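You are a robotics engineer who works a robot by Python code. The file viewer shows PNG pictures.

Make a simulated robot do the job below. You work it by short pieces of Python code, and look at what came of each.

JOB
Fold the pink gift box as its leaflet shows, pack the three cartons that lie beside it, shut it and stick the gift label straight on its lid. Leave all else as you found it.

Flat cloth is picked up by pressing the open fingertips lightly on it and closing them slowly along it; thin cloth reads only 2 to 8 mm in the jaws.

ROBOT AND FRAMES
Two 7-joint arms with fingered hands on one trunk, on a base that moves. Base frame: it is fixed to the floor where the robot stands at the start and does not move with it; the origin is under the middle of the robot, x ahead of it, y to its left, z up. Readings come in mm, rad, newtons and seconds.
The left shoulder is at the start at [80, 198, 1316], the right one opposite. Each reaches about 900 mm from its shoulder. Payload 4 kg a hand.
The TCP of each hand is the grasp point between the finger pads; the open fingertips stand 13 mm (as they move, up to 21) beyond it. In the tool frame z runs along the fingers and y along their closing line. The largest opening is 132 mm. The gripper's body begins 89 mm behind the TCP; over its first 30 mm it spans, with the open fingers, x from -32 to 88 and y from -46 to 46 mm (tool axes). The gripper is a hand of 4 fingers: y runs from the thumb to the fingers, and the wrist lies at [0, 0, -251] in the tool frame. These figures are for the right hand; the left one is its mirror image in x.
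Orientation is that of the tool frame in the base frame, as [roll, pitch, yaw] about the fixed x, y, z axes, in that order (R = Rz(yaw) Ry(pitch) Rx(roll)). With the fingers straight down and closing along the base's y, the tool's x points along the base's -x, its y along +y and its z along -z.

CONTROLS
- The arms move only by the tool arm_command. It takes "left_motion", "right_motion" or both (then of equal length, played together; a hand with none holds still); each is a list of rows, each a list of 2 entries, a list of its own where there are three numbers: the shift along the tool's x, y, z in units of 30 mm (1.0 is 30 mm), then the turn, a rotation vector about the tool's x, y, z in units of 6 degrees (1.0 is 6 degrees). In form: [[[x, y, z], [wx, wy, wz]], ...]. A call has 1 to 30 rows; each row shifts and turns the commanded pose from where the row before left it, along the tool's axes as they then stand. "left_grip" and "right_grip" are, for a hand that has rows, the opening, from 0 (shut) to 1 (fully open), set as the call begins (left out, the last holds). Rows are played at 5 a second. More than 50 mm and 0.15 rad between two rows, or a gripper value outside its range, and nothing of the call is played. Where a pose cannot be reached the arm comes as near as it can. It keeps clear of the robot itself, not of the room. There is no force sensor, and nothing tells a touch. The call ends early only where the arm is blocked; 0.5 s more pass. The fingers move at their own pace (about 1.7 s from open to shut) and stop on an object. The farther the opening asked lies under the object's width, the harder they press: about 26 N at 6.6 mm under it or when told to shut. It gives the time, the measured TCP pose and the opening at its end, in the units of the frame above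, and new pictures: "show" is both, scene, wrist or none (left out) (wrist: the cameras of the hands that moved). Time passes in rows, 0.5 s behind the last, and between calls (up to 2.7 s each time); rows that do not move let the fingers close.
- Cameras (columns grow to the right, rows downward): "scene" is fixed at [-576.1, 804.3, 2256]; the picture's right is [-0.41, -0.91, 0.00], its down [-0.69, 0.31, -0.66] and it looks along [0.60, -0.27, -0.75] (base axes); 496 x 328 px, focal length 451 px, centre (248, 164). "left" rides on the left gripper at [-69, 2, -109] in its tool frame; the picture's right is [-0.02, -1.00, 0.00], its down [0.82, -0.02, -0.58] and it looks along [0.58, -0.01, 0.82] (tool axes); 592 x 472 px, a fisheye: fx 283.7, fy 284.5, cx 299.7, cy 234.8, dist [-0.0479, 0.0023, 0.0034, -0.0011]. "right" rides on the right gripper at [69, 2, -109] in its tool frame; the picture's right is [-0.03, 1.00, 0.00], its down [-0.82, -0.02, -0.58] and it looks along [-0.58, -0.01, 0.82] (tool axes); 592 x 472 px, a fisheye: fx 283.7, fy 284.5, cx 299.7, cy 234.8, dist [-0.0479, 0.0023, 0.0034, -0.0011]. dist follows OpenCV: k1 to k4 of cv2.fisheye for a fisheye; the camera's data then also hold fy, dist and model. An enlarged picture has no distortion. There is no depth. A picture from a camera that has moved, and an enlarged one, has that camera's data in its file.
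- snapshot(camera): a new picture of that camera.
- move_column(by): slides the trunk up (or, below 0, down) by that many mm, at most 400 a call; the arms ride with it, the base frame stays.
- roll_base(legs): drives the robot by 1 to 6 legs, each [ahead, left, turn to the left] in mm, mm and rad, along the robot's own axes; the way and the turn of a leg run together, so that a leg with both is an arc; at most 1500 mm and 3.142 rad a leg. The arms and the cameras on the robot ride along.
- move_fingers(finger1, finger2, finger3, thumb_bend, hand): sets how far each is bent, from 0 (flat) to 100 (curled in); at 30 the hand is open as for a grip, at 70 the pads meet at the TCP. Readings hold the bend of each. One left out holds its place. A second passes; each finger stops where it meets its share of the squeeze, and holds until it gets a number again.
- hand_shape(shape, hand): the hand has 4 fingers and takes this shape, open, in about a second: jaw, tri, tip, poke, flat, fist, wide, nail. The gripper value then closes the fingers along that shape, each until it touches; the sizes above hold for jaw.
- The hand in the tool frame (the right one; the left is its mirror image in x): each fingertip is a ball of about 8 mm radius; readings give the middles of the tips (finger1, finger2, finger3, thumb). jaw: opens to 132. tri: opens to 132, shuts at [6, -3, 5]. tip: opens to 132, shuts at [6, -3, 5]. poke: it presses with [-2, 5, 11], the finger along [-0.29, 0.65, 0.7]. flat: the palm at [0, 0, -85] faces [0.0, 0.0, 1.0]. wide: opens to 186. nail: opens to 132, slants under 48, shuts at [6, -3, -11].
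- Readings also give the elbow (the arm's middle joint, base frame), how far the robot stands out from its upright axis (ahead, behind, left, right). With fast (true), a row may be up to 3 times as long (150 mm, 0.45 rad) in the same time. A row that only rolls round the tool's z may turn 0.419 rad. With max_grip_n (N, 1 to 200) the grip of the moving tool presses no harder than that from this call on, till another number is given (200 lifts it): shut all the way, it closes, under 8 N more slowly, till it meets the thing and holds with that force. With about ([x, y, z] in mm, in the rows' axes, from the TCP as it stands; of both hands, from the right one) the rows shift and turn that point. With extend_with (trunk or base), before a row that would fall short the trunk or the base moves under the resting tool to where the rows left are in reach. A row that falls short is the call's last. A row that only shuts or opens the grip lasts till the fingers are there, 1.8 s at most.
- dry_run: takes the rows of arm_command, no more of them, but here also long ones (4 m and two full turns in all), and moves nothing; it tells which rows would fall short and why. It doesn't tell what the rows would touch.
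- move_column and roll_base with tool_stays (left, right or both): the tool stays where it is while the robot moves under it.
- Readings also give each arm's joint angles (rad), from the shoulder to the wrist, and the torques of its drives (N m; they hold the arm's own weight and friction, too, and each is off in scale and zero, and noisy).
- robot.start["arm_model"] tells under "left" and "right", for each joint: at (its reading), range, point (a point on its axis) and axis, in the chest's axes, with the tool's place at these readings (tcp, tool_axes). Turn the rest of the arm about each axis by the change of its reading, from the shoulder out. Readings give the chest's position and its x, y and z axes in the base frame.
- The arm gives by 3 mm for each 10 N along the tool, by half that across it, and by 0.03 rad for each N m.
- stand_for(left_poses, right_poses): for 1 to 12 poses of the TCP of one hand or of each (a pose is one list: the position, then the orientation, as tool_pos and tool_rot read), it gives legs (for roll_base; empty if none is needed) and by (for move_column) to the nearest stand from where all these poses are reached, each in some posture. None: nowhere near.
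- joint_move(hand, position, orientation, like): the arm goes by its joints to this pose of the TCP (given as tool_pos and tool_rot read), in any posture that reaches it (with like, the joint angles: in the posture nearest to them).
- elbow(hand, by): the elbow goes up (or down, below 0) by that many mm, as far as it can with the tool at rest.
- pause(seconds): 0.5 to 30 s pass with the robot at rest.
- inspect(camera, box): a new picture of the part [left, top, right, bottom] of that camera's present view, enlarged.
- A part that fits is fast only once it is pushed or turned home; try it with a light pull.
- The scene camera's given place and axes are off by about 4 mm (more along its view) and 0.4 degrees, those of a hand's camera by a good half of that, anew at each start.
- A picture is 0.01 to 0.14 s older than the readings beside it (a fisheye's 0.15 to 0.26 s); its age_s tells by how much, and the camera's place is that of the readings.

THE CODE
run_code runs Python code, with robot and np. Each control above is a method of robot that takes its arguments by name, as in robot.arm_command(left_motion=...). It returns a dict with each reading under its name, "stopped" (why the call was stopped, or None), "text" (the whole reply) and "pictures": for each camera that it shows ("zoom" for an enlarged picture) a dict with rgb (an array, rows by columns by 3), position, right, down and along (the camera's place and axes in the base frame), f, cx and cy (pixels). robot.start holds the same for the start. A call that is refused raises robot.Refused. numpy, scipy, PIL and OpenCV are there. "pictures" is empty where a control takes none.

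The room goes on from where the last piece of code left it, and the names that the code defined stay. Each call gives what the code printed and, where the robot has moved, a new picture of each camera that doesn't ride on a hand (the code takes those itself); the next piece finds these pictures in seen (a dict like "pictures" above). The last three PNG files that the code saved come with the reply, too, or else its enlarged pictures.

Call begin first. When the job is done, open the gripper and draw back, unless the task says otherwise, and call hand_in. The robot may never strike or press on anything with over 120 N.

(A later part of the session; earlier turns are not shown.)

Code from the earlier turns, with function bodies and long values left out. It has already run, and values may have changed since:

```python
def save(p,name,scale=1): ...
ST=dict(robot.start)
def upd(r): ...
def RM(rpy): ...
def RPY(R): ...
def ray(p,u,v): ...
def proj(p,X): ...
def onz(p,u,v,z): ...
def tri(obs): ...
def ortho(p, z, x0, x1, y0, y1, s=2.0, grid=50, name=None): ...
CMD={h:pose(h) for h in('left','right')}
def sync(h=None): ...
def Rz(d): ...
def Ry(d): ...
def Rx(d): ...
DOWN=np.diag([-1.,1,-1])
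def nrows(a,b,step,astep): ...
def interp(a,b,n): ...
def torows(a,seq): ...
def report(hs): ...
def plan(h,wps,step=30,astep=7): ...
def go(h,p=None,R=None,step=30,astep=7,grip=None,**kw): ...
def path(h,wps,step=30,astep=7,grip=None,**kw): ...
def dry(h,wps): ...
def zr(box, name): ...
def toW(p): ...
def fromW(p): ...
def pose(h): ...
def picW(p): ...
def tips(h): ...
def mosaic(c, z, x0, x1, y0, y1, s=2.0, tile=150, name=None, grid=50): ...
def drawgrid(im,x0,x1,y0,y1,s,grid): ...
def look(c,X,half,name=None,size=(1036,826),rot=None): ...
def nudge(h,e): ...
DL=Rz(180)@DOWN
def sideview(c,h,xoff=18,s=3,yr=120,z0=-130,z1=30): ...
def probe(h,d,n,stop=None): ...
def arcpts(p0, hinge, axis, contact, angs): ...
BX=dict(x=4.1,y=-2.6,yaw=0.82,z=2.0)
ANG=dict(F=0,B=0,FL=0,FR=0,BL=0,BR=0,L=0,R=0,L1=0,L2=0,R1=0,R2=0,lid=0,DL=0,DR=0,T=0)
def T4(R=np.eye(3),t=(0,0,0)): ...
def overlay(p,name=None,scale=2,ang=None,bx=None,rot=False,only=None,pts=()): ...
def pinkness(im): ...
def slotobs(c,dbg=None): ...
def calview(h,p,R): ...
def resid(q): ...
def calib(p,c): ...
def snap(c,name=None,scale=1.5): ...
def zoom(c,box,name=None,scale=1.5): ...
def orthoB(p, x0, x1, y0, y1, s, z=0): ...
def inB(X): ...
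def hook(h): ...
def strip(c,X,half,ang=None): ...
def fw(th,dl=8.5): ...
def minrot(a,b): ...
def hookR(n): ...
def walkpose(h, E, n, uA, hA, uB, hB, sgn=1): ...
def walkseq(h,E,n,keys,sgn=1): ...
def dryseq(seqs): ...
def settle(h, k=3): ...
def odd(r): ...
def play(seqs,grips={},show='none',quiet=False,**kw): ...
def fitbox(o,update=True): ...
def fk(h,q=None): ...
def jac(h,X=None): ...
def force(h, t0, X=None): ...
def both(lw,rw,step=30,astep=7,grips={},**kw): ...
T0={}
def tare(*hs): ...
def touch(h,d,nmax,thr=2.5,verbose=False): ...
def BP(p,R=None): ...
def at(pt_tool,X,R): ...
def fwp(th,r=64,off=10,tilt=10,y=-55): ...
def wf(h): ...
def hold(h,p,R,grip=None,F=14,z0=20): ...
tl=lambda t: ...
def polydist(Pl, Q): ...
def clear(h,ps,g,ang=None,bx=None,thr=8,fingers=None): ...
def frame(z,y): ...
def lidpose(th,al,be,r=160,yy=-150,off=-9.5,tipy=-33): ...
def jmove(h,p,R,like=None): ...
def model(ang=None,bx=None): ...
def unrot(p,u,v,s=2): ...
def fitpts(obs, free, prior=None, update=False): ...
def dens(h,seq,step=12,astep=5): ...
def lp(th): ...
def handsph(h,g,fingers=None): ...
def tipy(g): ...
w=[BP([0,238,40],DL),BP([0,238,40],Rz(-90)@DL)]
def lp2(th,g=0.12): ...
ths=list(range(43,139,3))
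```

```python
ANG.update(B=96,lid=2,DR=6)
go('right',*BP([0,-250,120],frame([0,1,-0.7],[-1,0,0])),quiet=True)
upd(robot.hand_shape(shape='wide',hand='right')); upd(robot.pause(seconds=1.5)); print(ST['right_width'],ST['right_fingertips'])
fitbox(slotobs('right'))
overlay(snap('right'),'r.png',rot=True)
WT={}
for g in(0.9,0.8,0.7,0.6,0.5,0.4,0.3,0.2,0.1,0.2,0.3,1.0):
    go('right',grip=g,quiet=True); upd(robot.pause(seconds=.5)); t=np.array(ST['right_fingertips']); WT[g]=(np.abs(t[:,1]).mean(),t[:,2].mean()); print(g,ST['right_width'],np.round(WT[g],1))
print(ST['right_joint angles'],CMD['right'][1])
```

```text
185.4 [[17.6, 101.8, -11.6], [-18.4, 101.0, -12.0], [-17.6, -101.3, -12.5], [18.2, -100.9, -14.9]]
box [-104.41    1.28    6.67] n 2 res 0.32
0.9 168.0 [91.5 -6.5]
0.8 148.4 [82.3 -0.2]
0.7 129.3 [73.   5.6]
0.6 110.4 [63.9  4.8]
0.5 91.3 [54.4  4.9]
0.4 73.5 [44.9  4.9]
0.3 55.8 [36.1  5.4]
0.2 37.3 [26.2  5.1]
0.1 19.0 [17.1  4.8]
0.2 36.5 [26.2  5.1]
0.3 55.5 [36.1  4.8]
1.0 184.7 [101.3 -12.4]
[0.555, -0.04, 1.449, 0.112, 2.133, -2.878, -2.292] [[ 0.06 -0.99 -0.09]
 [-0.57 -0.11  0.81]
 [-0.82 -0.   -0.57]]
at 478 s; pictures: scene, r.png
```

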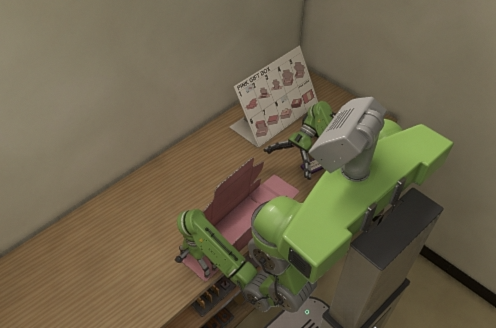

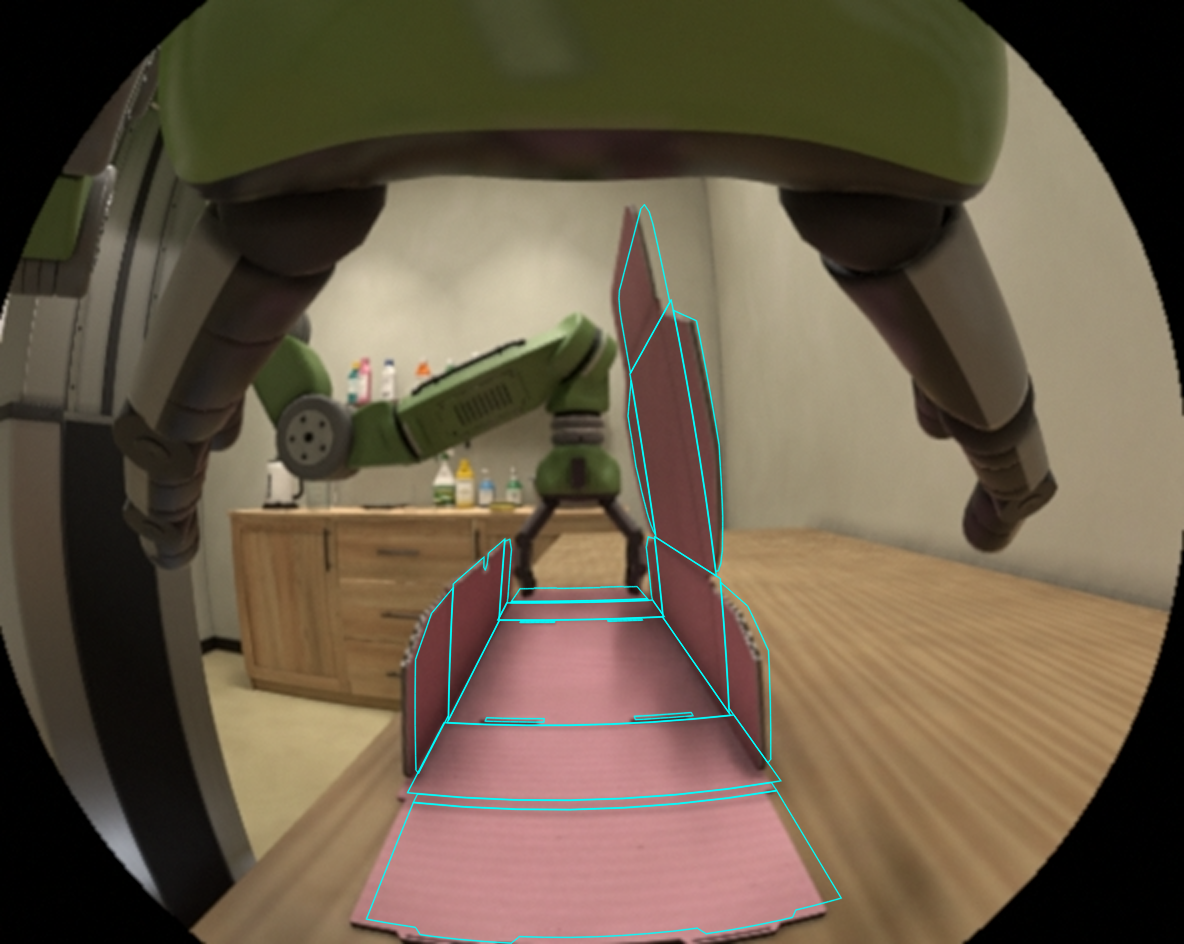

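```python
go('left',CMD['left'][0]+[0,0,35],step=8,quiet=True)
r=upd(robot.roll_base(legs=[[-80,0,0]],tool_stays='both')); print(odd(r),r['stopped'],ST['robot x, y, heading']); report(['left','right'])
print(ST['right_joint angles'],ST['left_joint angles'],ST['chest position'])
sync(); 
go('left',*BP([0,215,90],Rz(-90)@DL),quiet=True); go('right',*BP([0,-215,110],Rz(90)@DOWN),quiet=True)
print(settle('left').mean(0),settle('right').mean(0))
BX.update(x=-107.5,y=-4,yaw=6.3)
fitbox(slotobs('left')+slotobs('right'))
overlay(snap('right'),'r.png',rot=True);overlay(snap('left'),'l.png',rot=True);
```

```text
None [-164.1, 254.9, 0.303]
left pos [-132.1   232.29   37.3 ] err [ 1.52 -0.27 -2.7 ] aerr [-0.29  0.   -0.24] w 98.9 t 481.8
right pos [ -77.13 -249.66  121.4 ] err [ 2.94  2.83 -0.6 ] aerr [-0.15  0.3  -0.13] w 184.7 t 481.8
[0.476, 0.372, 0.948, 0.215, 2.014, -2.71, -2.375] [0.119, -0.131, 0.782, 1.333, 1.091, -2.623, -2.066] [-160.8, 258.9, 1277.8]
[0.75 0.83 0.03] [-3.33 -0.97  0.8 ]
box [-106.32   -4.24    5.86] n 5 res 1.71
at 491 s; pictures: scene, r.png, l.png
```

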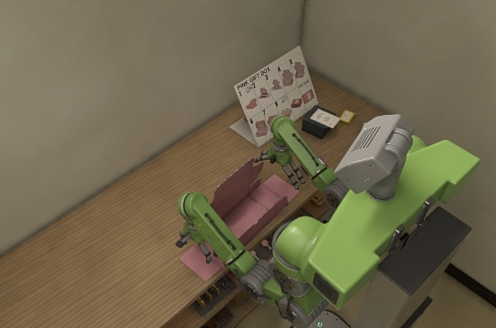

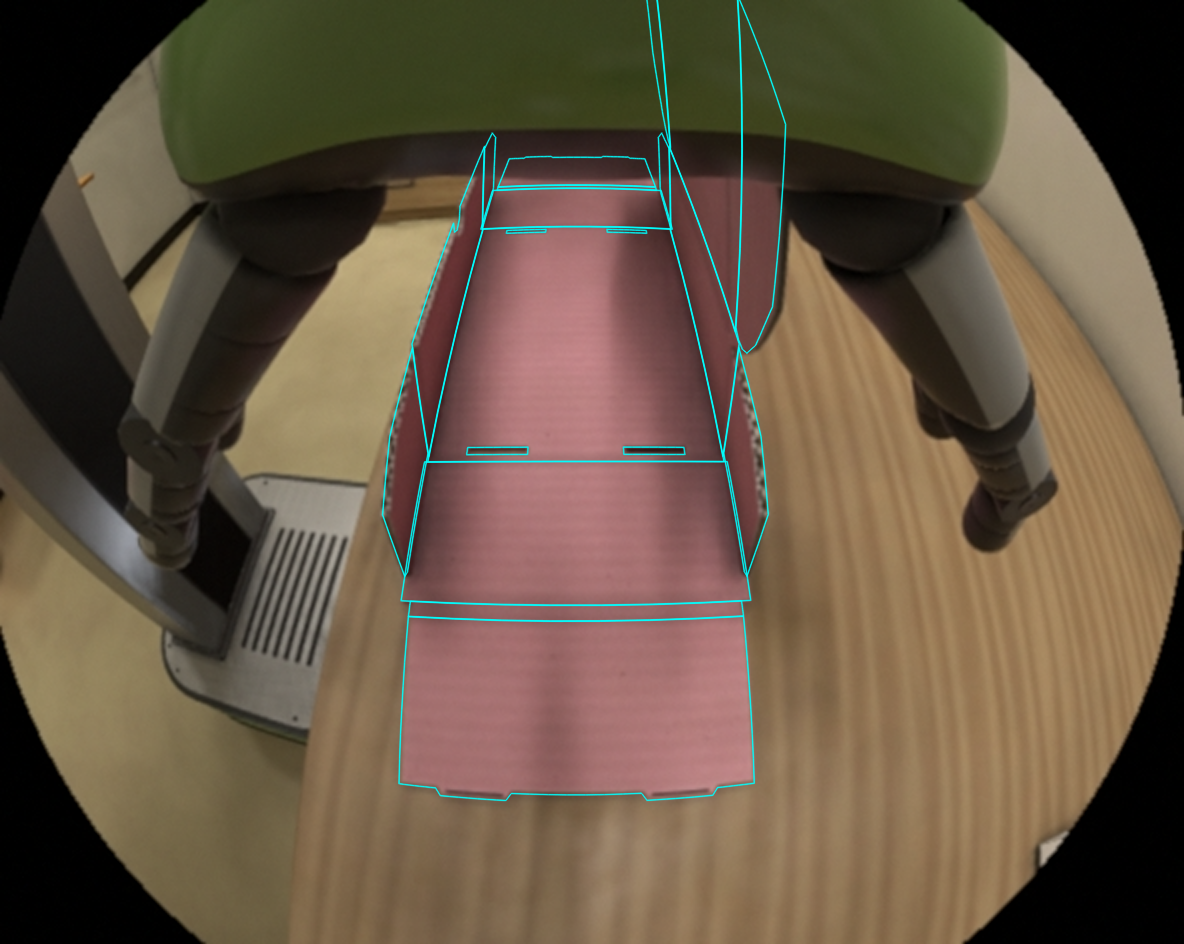

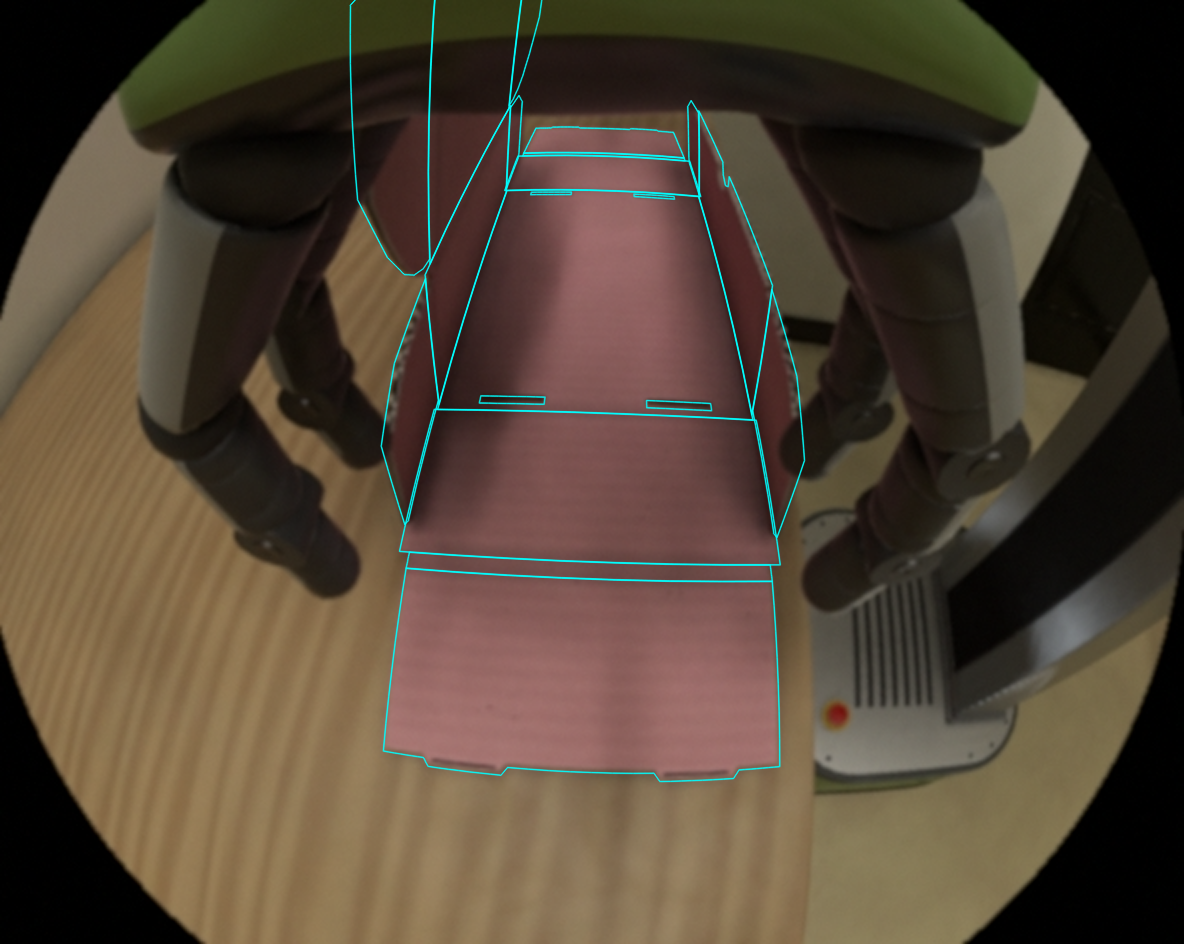

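```python
hold('left',[0,238],Rz(-90)@DL,F=15)
def earpose(h,y,z=44,dl=35):
    s=-1 if h=='right' else 1
    R=frame([0,-s*np.cos(np.radians(dl)),-np.sin(np.radians(dl))],[-1,0,0])
    up=18 if R[2,0]>0 else -18
    return at((up,0,5),inB([0,s*y,z]),Rz(BX['yaw'])@R)
EST=[(0.7,166),(0.58,164),(0.46,160),(0.35,153),(0.26,144),(0.2,132),(0.17,115),(0.17,95),(0.17,80)]
for g,y in EST:
    x=8+93*g; best=None
    for ps_ in range(0,150,1):
        t=np.radians(ps_); 
        if (x-72)*np.cos(t)-(-y+112.7)*np.sin(t)>=9.3: best=ps_;break
    print(g,y,best,clear('right',earpose('right',y),(x-8)/66,dict(FR=best,BR=best,F=92.5,B=92.5)))
print(dry('right',[earpose('right',215,z=70),earpose('right',166),earpose('right',80)]))
```

```text
left touch cmd [-130.64  232.51    6.  ] pos [-129.81  230.22   16.  ] f [-4.63  0.31 20.95]
0.7 166 9 {'FR': (-0.3, 'f2.tip'), 'BR': (-0.3, 'f3.tip'), 'R': (5.2, 'f1.tip'), 'R1': (6.0, 'th.tip')}
0.58 164 22 {'FR': (-0.1, 'f2.tip'), 'BR': (-0.1, 'f3.tip'), 'R': (5.2, 'f1.tip'), 'R1': (6.7, 'th.tip')}
0.46 160 35 {'FR': (-0.4, 'f2.tip'), 'BR': (-0.4, 'f3.tip'), 'R': (5.2, 'f1.tip')}
0.35 153 49 {'FR': (-0.4, 'f2.tip'), 'BR': (-0.4, 'f3.tip'), 'R': (5.2, 'f1.tip')}
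0.26 144 63 {'FR': (0.1, 'f2.tip'), 'BR': (0.1, 'f3.tip'), 'R': (5.2, 'f1.tip')}
0.2 132 78 {'FR': (0.0, 'f2.tip'), 'BR': (0.0, 'f3.tip'), 'R': (5.2, 'f1.tip')}
0.17 115 99 {'FR': (0.6, 'f2.tip'), 'BR': (0.6, 'f3.tip'), 'R': (5.2, 'f1.tip')}
0.17 95 121 {'floor': (5.2, 'f1.tip'), 'FR': (0.6, 'f2.tip'), 'BR': (0.6, 'f3.tip'), 'R': (5.2, 'f1.tip')}
0.17 80 134 {'floor': (5.2, 'f1.tip'), 'FR': (0.3, 'f2.mid'), 'BR': (0.3, 'f3.mid')}
every row is in reach
right fingertips at the last pose, as now bent (base frame): [[269.0, 268.0, 827.0], [263.0, 289.0, 856.0], [449.0, 369.0, 856.0], [458.0, 347.0, 827.0]]
at 497 s; pictures: scene
```

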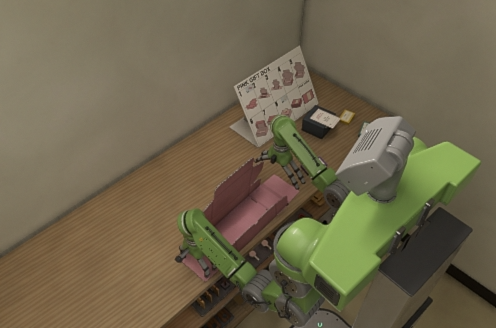

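```python
path('right',[earpose('right',235,z=75),earpose('right',215,z=46)],grip=0.92,quiet=True)
go('right',*earpose('right',168),step=12)
overlay(snap('right'),'a.png',rot=True)
for g,y in EST[:5]:
    go('right',*earpose('right',y),step=3,grip=g,quiet=True); print(g,ST['right_width'])
overlay(snap('right'),'r.png',rot=True,ang=dict(FR=63,BR=63,F=93,B=93));overlay(snap('left'),'l.png',rot=True,ang=dict(FR=63,BR=63,F=93,B=93));
```

```text
right pos [ -87.83 -187.15   35.7 ] err [-0.14 -1.44  1.58] aerr [-0.3   0.12  0.07] w 172.0 t 500.9
0.7 143.5
0.58 123.3
0.46 98.8
0.35 70.1
0.26 67.3
at 507 s; pictures: scene, a.png, r.png, l.png
```

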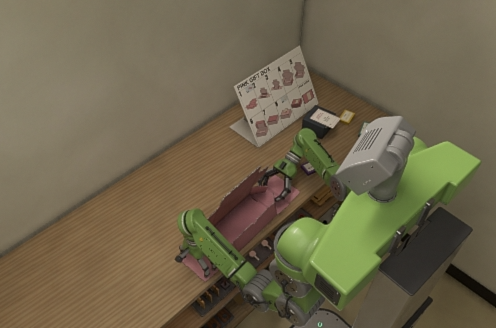

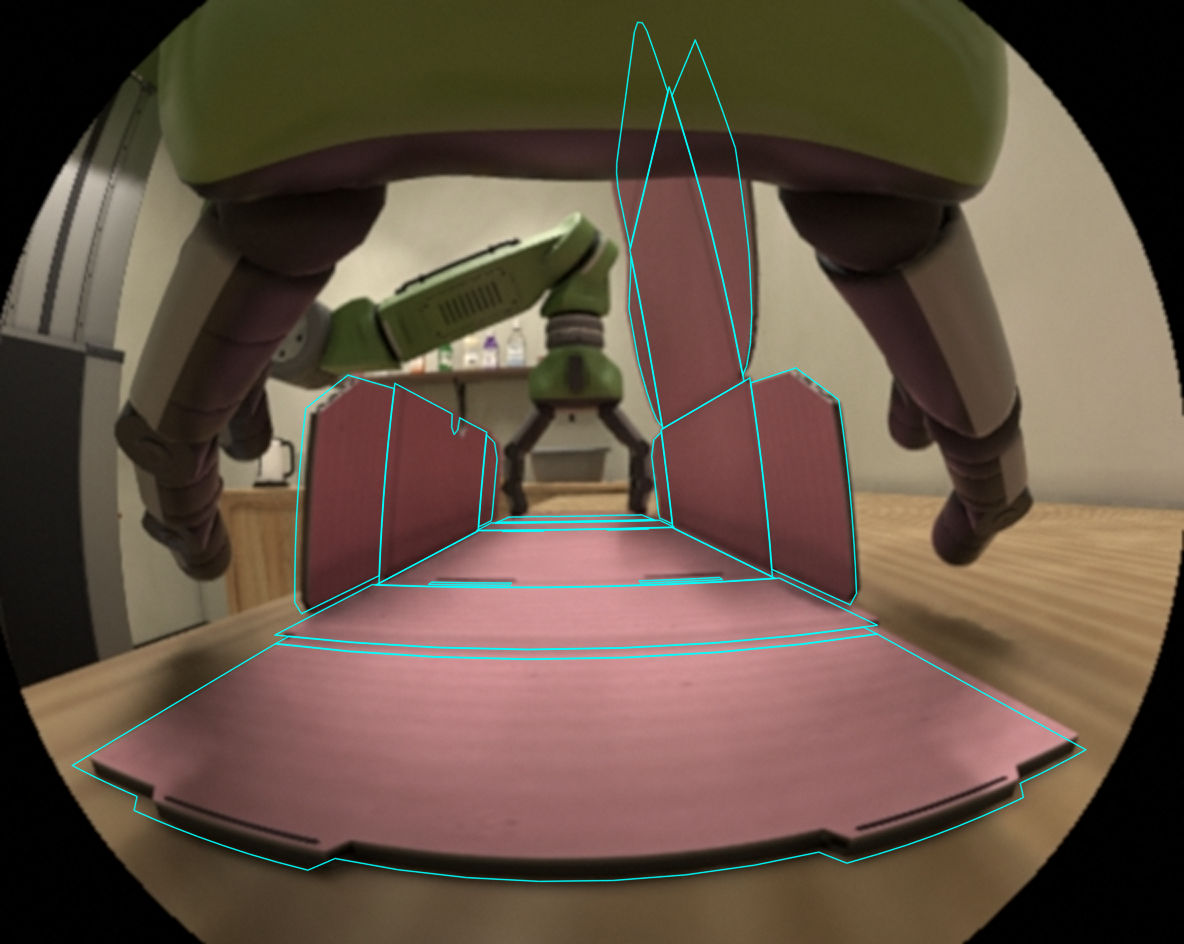

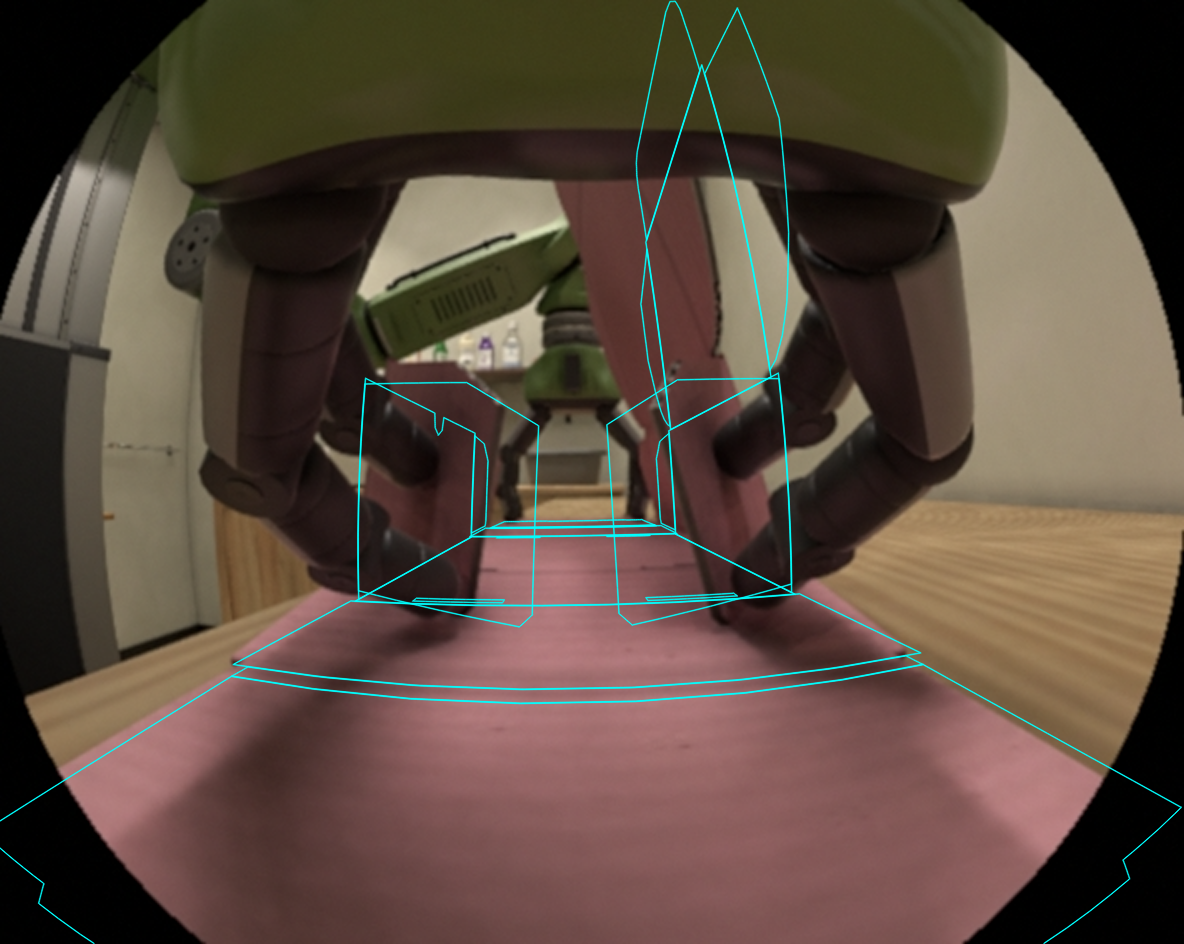

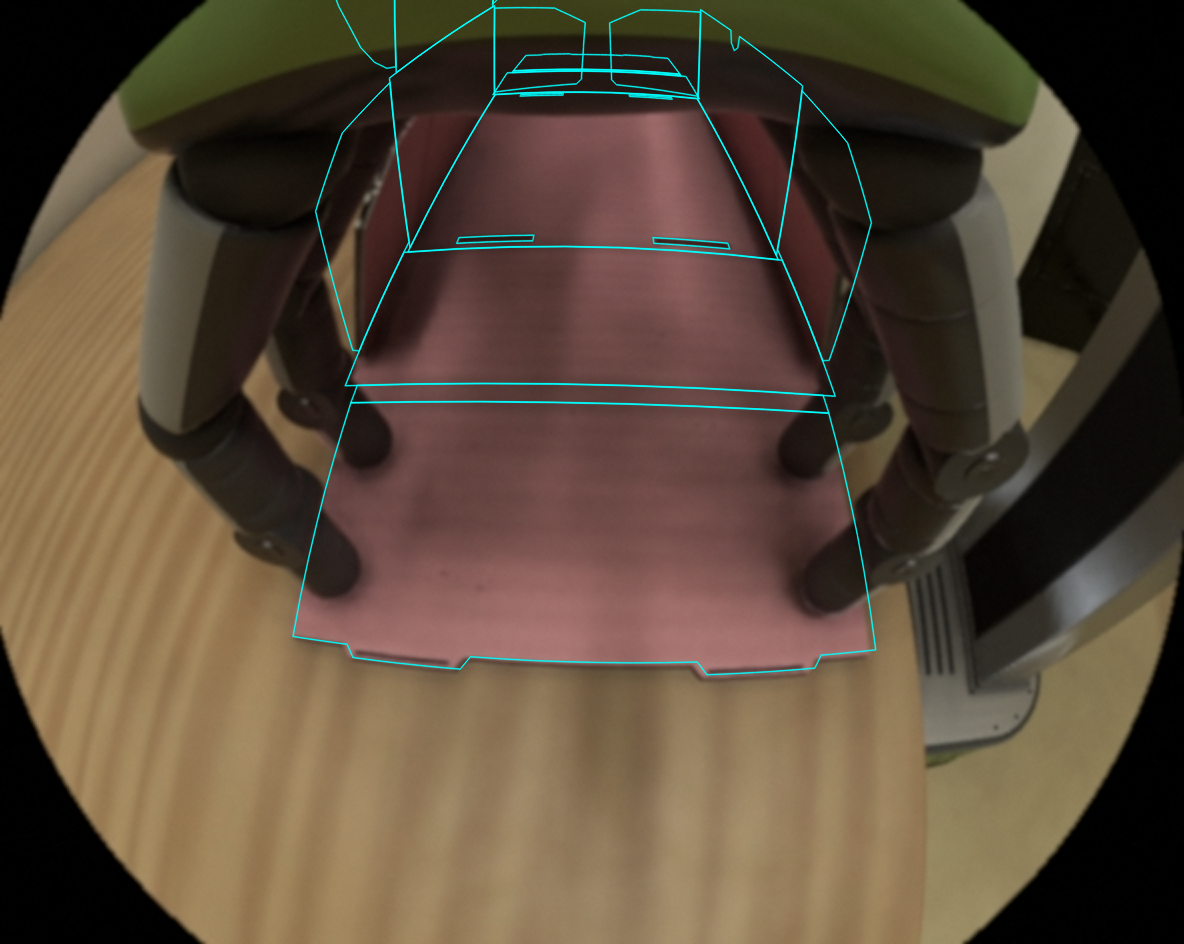

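```python
print(ST['right_fingertips'],ST['right_width'])
go('right',*earpose('right',160),step=3,grip=0.85,quiet=True); upd(robot.pause(seconds=1))
go('right',*earpose('right',215,z=80),step=12,quiet=True)
go('right',*BP([0,-215,110],Rz(90)@DOWN),quiet=True); upd(robot.pause(seconds=.5))
overlay(snap('right'),'r.png',rot=True,ang=dict(FR=20,BR=20,F=95,B=95));
```

```text
[[18.3, 35.9, 5.2], [-17.5, 45.1, 5.5], [-17.4, -42.8, 3.5], [18.3, -42.1, 4.3]] 67.3
at 516 s; pictures: scene, r.png
```

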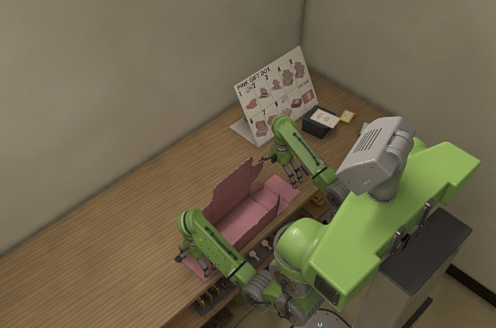

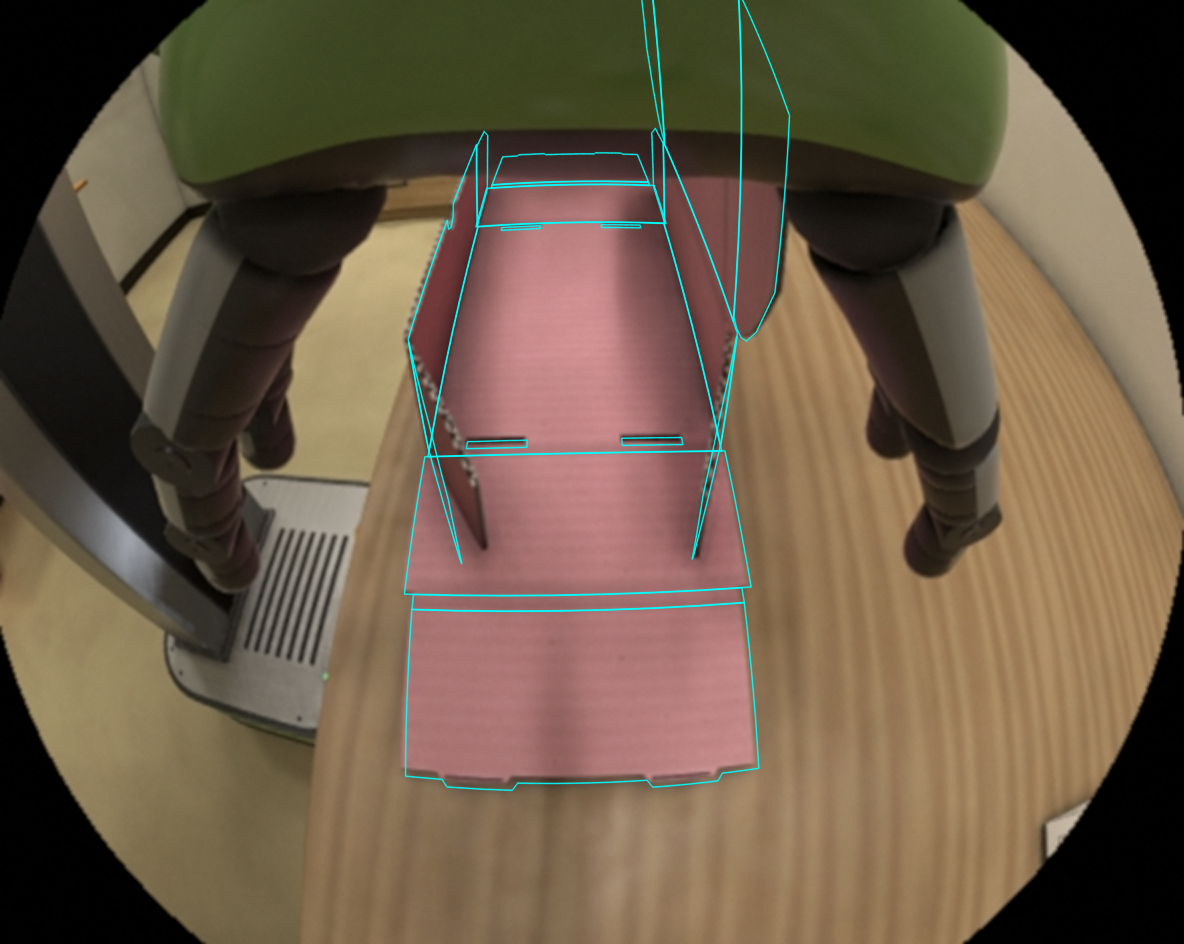

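```python
ANG.update(FR=29,BR=18,F=94.5,B=96)
path('right',[earpose('right',235,z=75),earpose('right',215,z=43)],grip=0.8,quiet=True)
go('right',*earpose('right',168,z=42),step=12,quiet=True); tare('right')
for g,y in EST[1:6]:
    go('right',*earpose('right',y,z=42),step=3,grip=g,quiet=True,max_grip_n=8); upd(robot.pause(seconds=1.5)); print(g,186*g,ST['right_width'],np.array(ST['right_fingertips'])[:,1],force('right',T0['right']))
overlay(snap('right'),'r.png',rot=True,ang=dict(FR=78,BR=78,F=93,B=93));
```

```text
0.58 107.88 107.2 [ 61.9  61.6 -62.6 -62.9] [-0.54 -0.    0.78]
0.46 85.56 87.8 [ 50.5  52.3 -51.6 -51.5] [-0.58 -0.74  1.61]
0.35 65.1 65.1 [ 40.   40.8 -42.2 -39.5] [ 1.83 -1.3   2.85]
0.26 48.36 51.4 [ 27.6  35.  -40.1 -30.1] [ 2.52 -4.37  2.12]
0.2 37.2 38.1 [ 25.8  27.  -27.6 -27.3] [-0.03 -1.96  0.41]
at 533 s; pictures: scene, r.png
```

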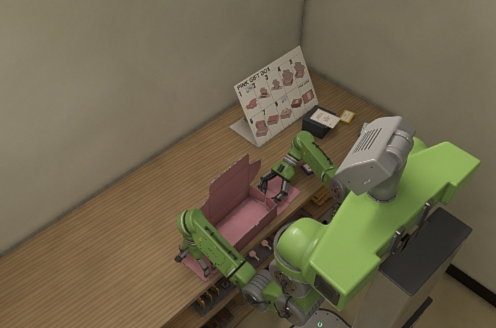

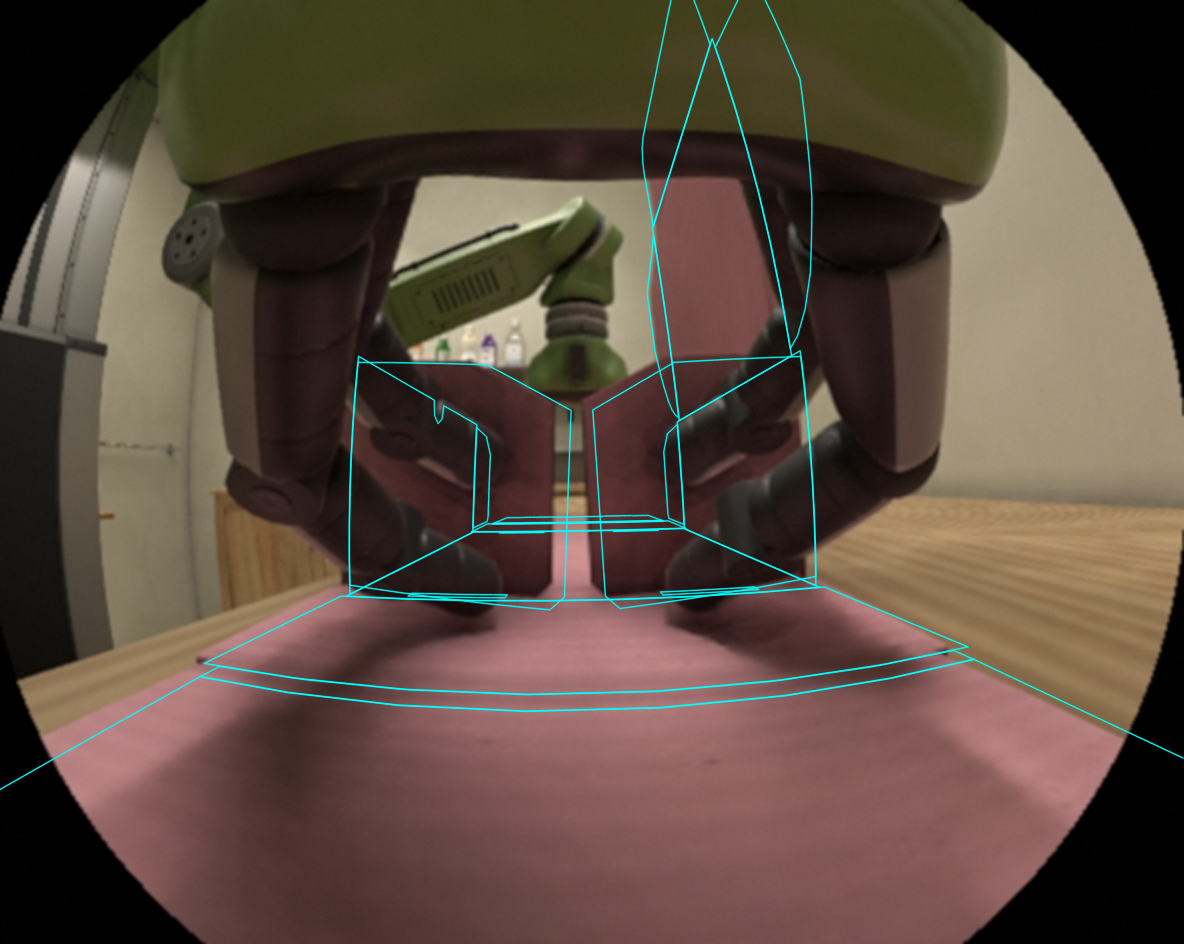

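```python
go('right',*earpose('right',122,z=43),step=4,grip=0.17,quiet=True)
for y in(110,98,87):
    go('right',*earpose('right',y,z=43),step=4,quiet=True); print(y,np.array(ST['right_fingertips'])[:,1],force('right',T0['right']))
upd(robot.pause(seconds=1.5))
overlay(snap('right'),'a.png',rot=True,ang=dict(FR=128,BR=128,F=90,B=90));
go('right',*earpose('right',150,z=44),step=7,quiet=True)
go('right',*earpose('right',185,z=90),step=15,quiet=True)
go('right',*BP([-10,-110,130],Rz(90)@Ry(20)@DOWN),quiet=True,grip=0.75); upd(robot.pause(seconds=1.5))
print(clear('right',CMD['right'],1,thr=20))
overlay(snap('right'),'r.png',rot=True,ang=dict(FR=90,BR=90,F=92.5,B=92.5));
```

```text
110 [ 22.6  24.1 -24.1 -23. ] [-1.01 -2.73  1.98]
98 [ 22.6  23.4 -23.7 -23. ] [ 0.25 -2.43  0.41]
87 [ 22.6  24.1 -22.5 -23. ] [ 0.68 -3.63  0.02]
{'lid': (-9.8, 'f3.prox'), 'DR': (-10.3, 'th.prox'), 'T': (4.0, 'palm')}
at 547 s; pictures: scene, a.png, r.png
```

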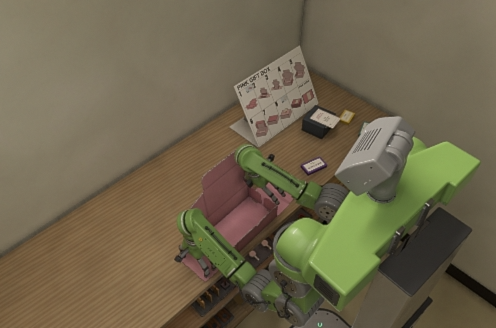

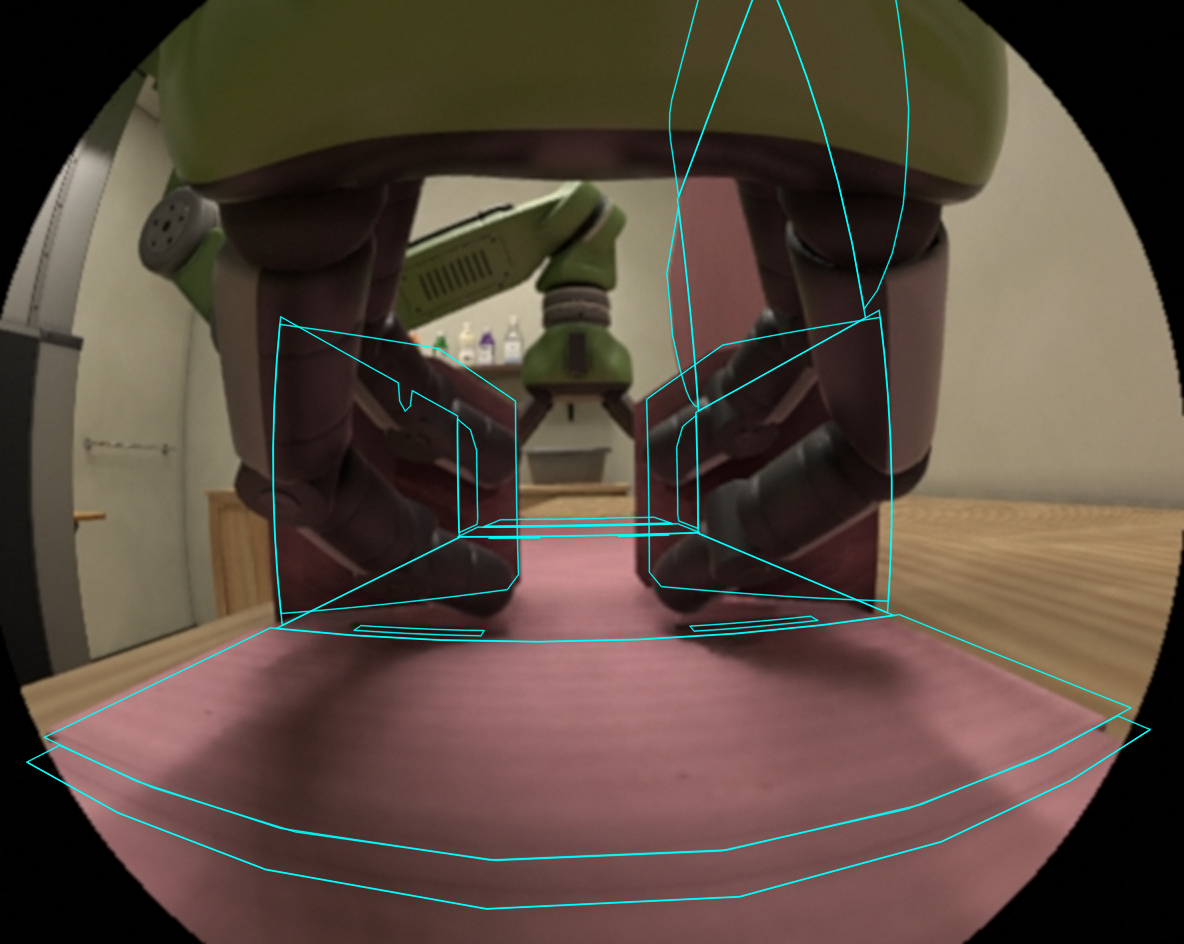

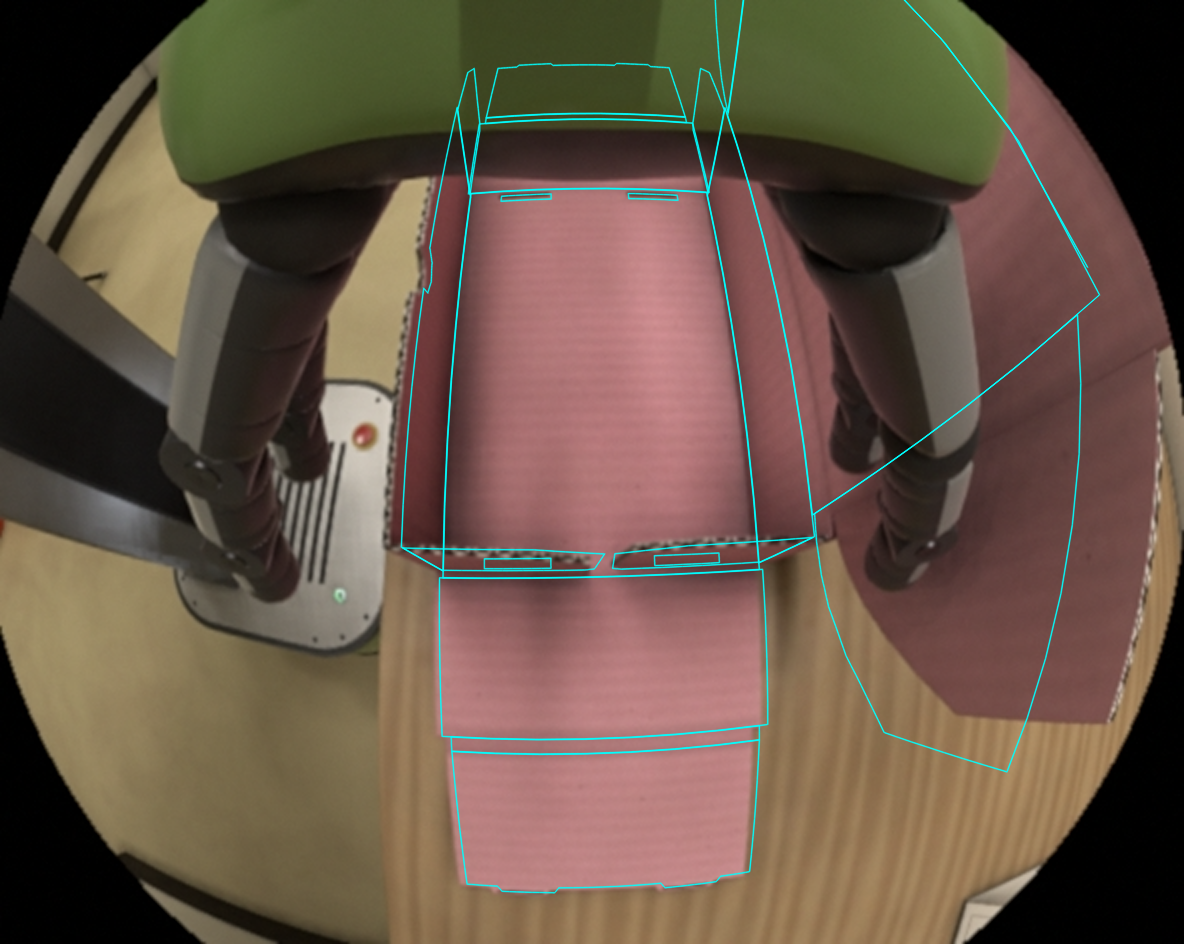

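```python
GR={'left':0.75,'right':1.05}
def check(h,wps,g=None,thr=4,ang=None,ignore=(),seq=None,fingers=None):
    g=min(1,GR[h] if g is None else g); worst={}
    for i,ps in enumerate(seq if seq is not None else plan(h,wps,step=12,astep=6)):
        for k,v in clear(h,ps,g,ang,thr=thr,fingers=fingers).items():
            if k not in ignore and (k not in worst or v[0]<worst[k][0]): worst[k]=v+(i,)
    return worst
def spath(h,wps,g=None,ignore=(),lim=1.5,**kw):
    w=check(h,wps,g if g is not None else max(GR[h],kw.get('grip') or 0),ignore=ignore)
    if any(v[0]<lim for v in w.values()): raise RuntimeError('too close %s'%w)
    t=dryseq({h:plan(h,wps,step=60,astep=14)})
    if 'every row' not in t: raise RuntimeError(t)
    if kw.get('grip') is not None: GR[h]=kw['grip']
    return path(h,wps,**kw)
go('right',*BP([-35,-120,130],Rz(90)@Ry(15)@DOWN),quiet=True,step=10); upd(robot.pause(seconds=1))
ANG.update(FR=90,BR=90,F=91,B=91)
overlay(snap('right'),'r.png',rot=True);
```

```text
at 549 s; pictures: scene, r.png
```

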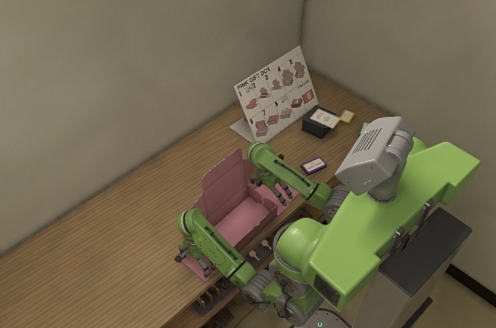

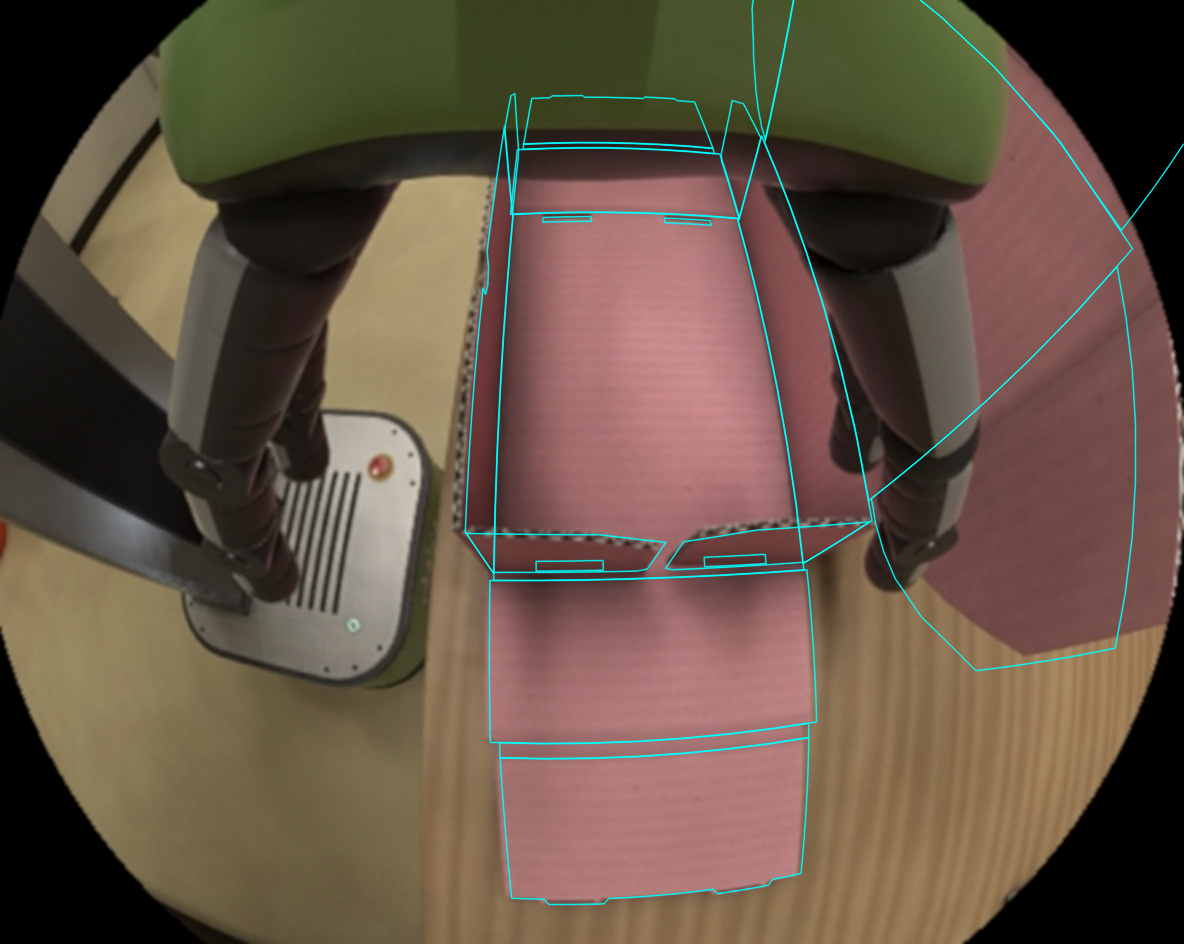

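```python
ANG.update(F=89,B=87,lid=1,DR=1,FR=91,BR=93)
spath('right',[BP([-35,-238,120],Rz(90)@DOWN),BP([0,-238,60],Rz(90)@DOWN)],quiet=True)
upd(robot.hand_shape(shape='jaw',hand='right'))
hold('right',[0,-238],Rz(90)@DOWN,grip=0.75,F=15); GR['right']=0.75
go('left',CMD['left'][0]+[0,0,30],step=8,quiet=True)
spath('left',[earpose('left',240,z=80)],quiet=True)
upd(robot.hand_shape(shape='wide',hand='left')); upd(robot.pause(seconds=1))
print(dry('left',[earpose('left',215,z=46),earpose('left',168),earpose('left',85)]))
go('left',*earpose('left',215,z=46),grip=0.92,quiet=True); go('left',*earpose('left',168,z=42),step=12)
overlay(snap('left'),'l.png',rot=True);
```

```text
right touch cmd [ -82.   -240.99    6.  ] pos [ -79.67 -243.     16.  ] f [-3.99 -1.3  15.8 ]
every row is in reach
left fingertips at the last pose, as now bent (base frame): [[178.0, 484.0, 827.0], [186.0, 465.0, 856.0], [374.0, 546.0, 856.0], [364.0, 566.0, 828.0]]
left pos [-124.58  177.06   31.7 ] err [ 0.38 -0.17 -0.42] aerr [0.16 0.04 0.29] w 170.9 t 567.0
at 567 s; pictures: scene, l.png
```

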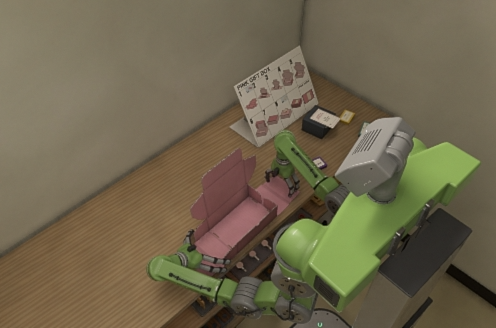

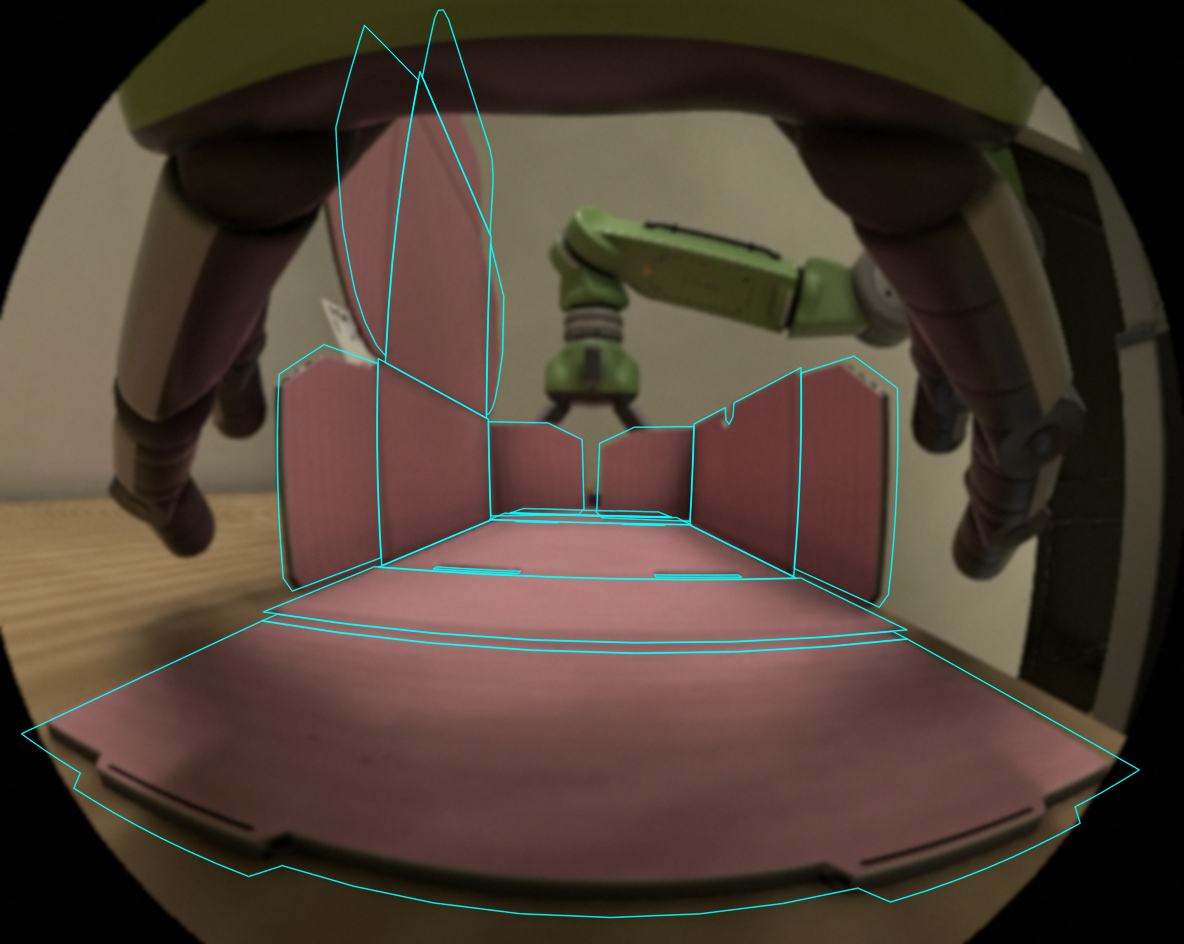

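```python
tare('left')
for g,y in EST[:6]:
    go('left',*earpose('left',y-1,z=42),step=3,grip=g,quiet=True,max_grip_n=8); upd(robot.pause(seconds=1.5)); print(g,round(186*g),ST['left_width'],np.array(ST['left_fingertips'])[:,1],force('left',T0['left']))
overlay(snap('left'),'a.png',rot=True,ang=dict(FL=78,BL=78,F=92,B=92))
go('left',*earpose('left',121,z=43),step=4,grip=0.17,quiet=True)
for y in(109,97,86):
    go('left',*earpose('left',y,z=43),step=4,quiet=True); print(y,np.array(ST['left_fingertips'])[:,1],force('left',T0['left']))
upd(robot.pause(seconds=1.5))
go('left',*earpose('left',150,z=44),step=7,quiet=True)
ANG.update(FL=92,BL=92); GR['left']=0.25
spath('left',[earpose('left',185,z=90),BP([-40,150,130],Rz(-90)@Ry(10)@DL)],quiet=True)
upd(robot.hand_shape(shape='jaw',hand='left')); GR['left']=1; upd(robot.pause(seconds=1.5))
overlay(snap('left'),'l.png',rot=True);
```

```text
0.7 130 131.0 [ 72.6  73.9 -72.9 -73.4] [-0.02  1.38  0.68]
0.58 108 110.5 [ 61.7  65.1 -63.4 -62.3] [-0.57  1.98  1.71]
0.46 86 87.4 [ 51.3  52.2 -52.4 -50.5] [ 0.37  1.88 -0.16]
0.35 65 64.6 [ 39.7  39.9 -39.8 -40.9] [-0.41  2.11  0.8 ]
0.26 48 48.4 [ 32.5  33.2 -33.  -32.1] [-0.53  3.39  0.62]
0.2 37 36.3 [ 26.7  27.5 -25.8 -25.6] [-0.14  3.02  0.52]
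109 [ 23.9  22.9 -23.5 -23.1] [-0.9   3.34  0.78]
97 [ 23.9  22.8 -23.9 -23.1] [ 0.99  3.11 -0.19]
86 [ 23.9  24.3 -23.9 -23.1] [-0.31  3.7   0.76]
at 597 s; pictures: scene, a.png, l.png
```

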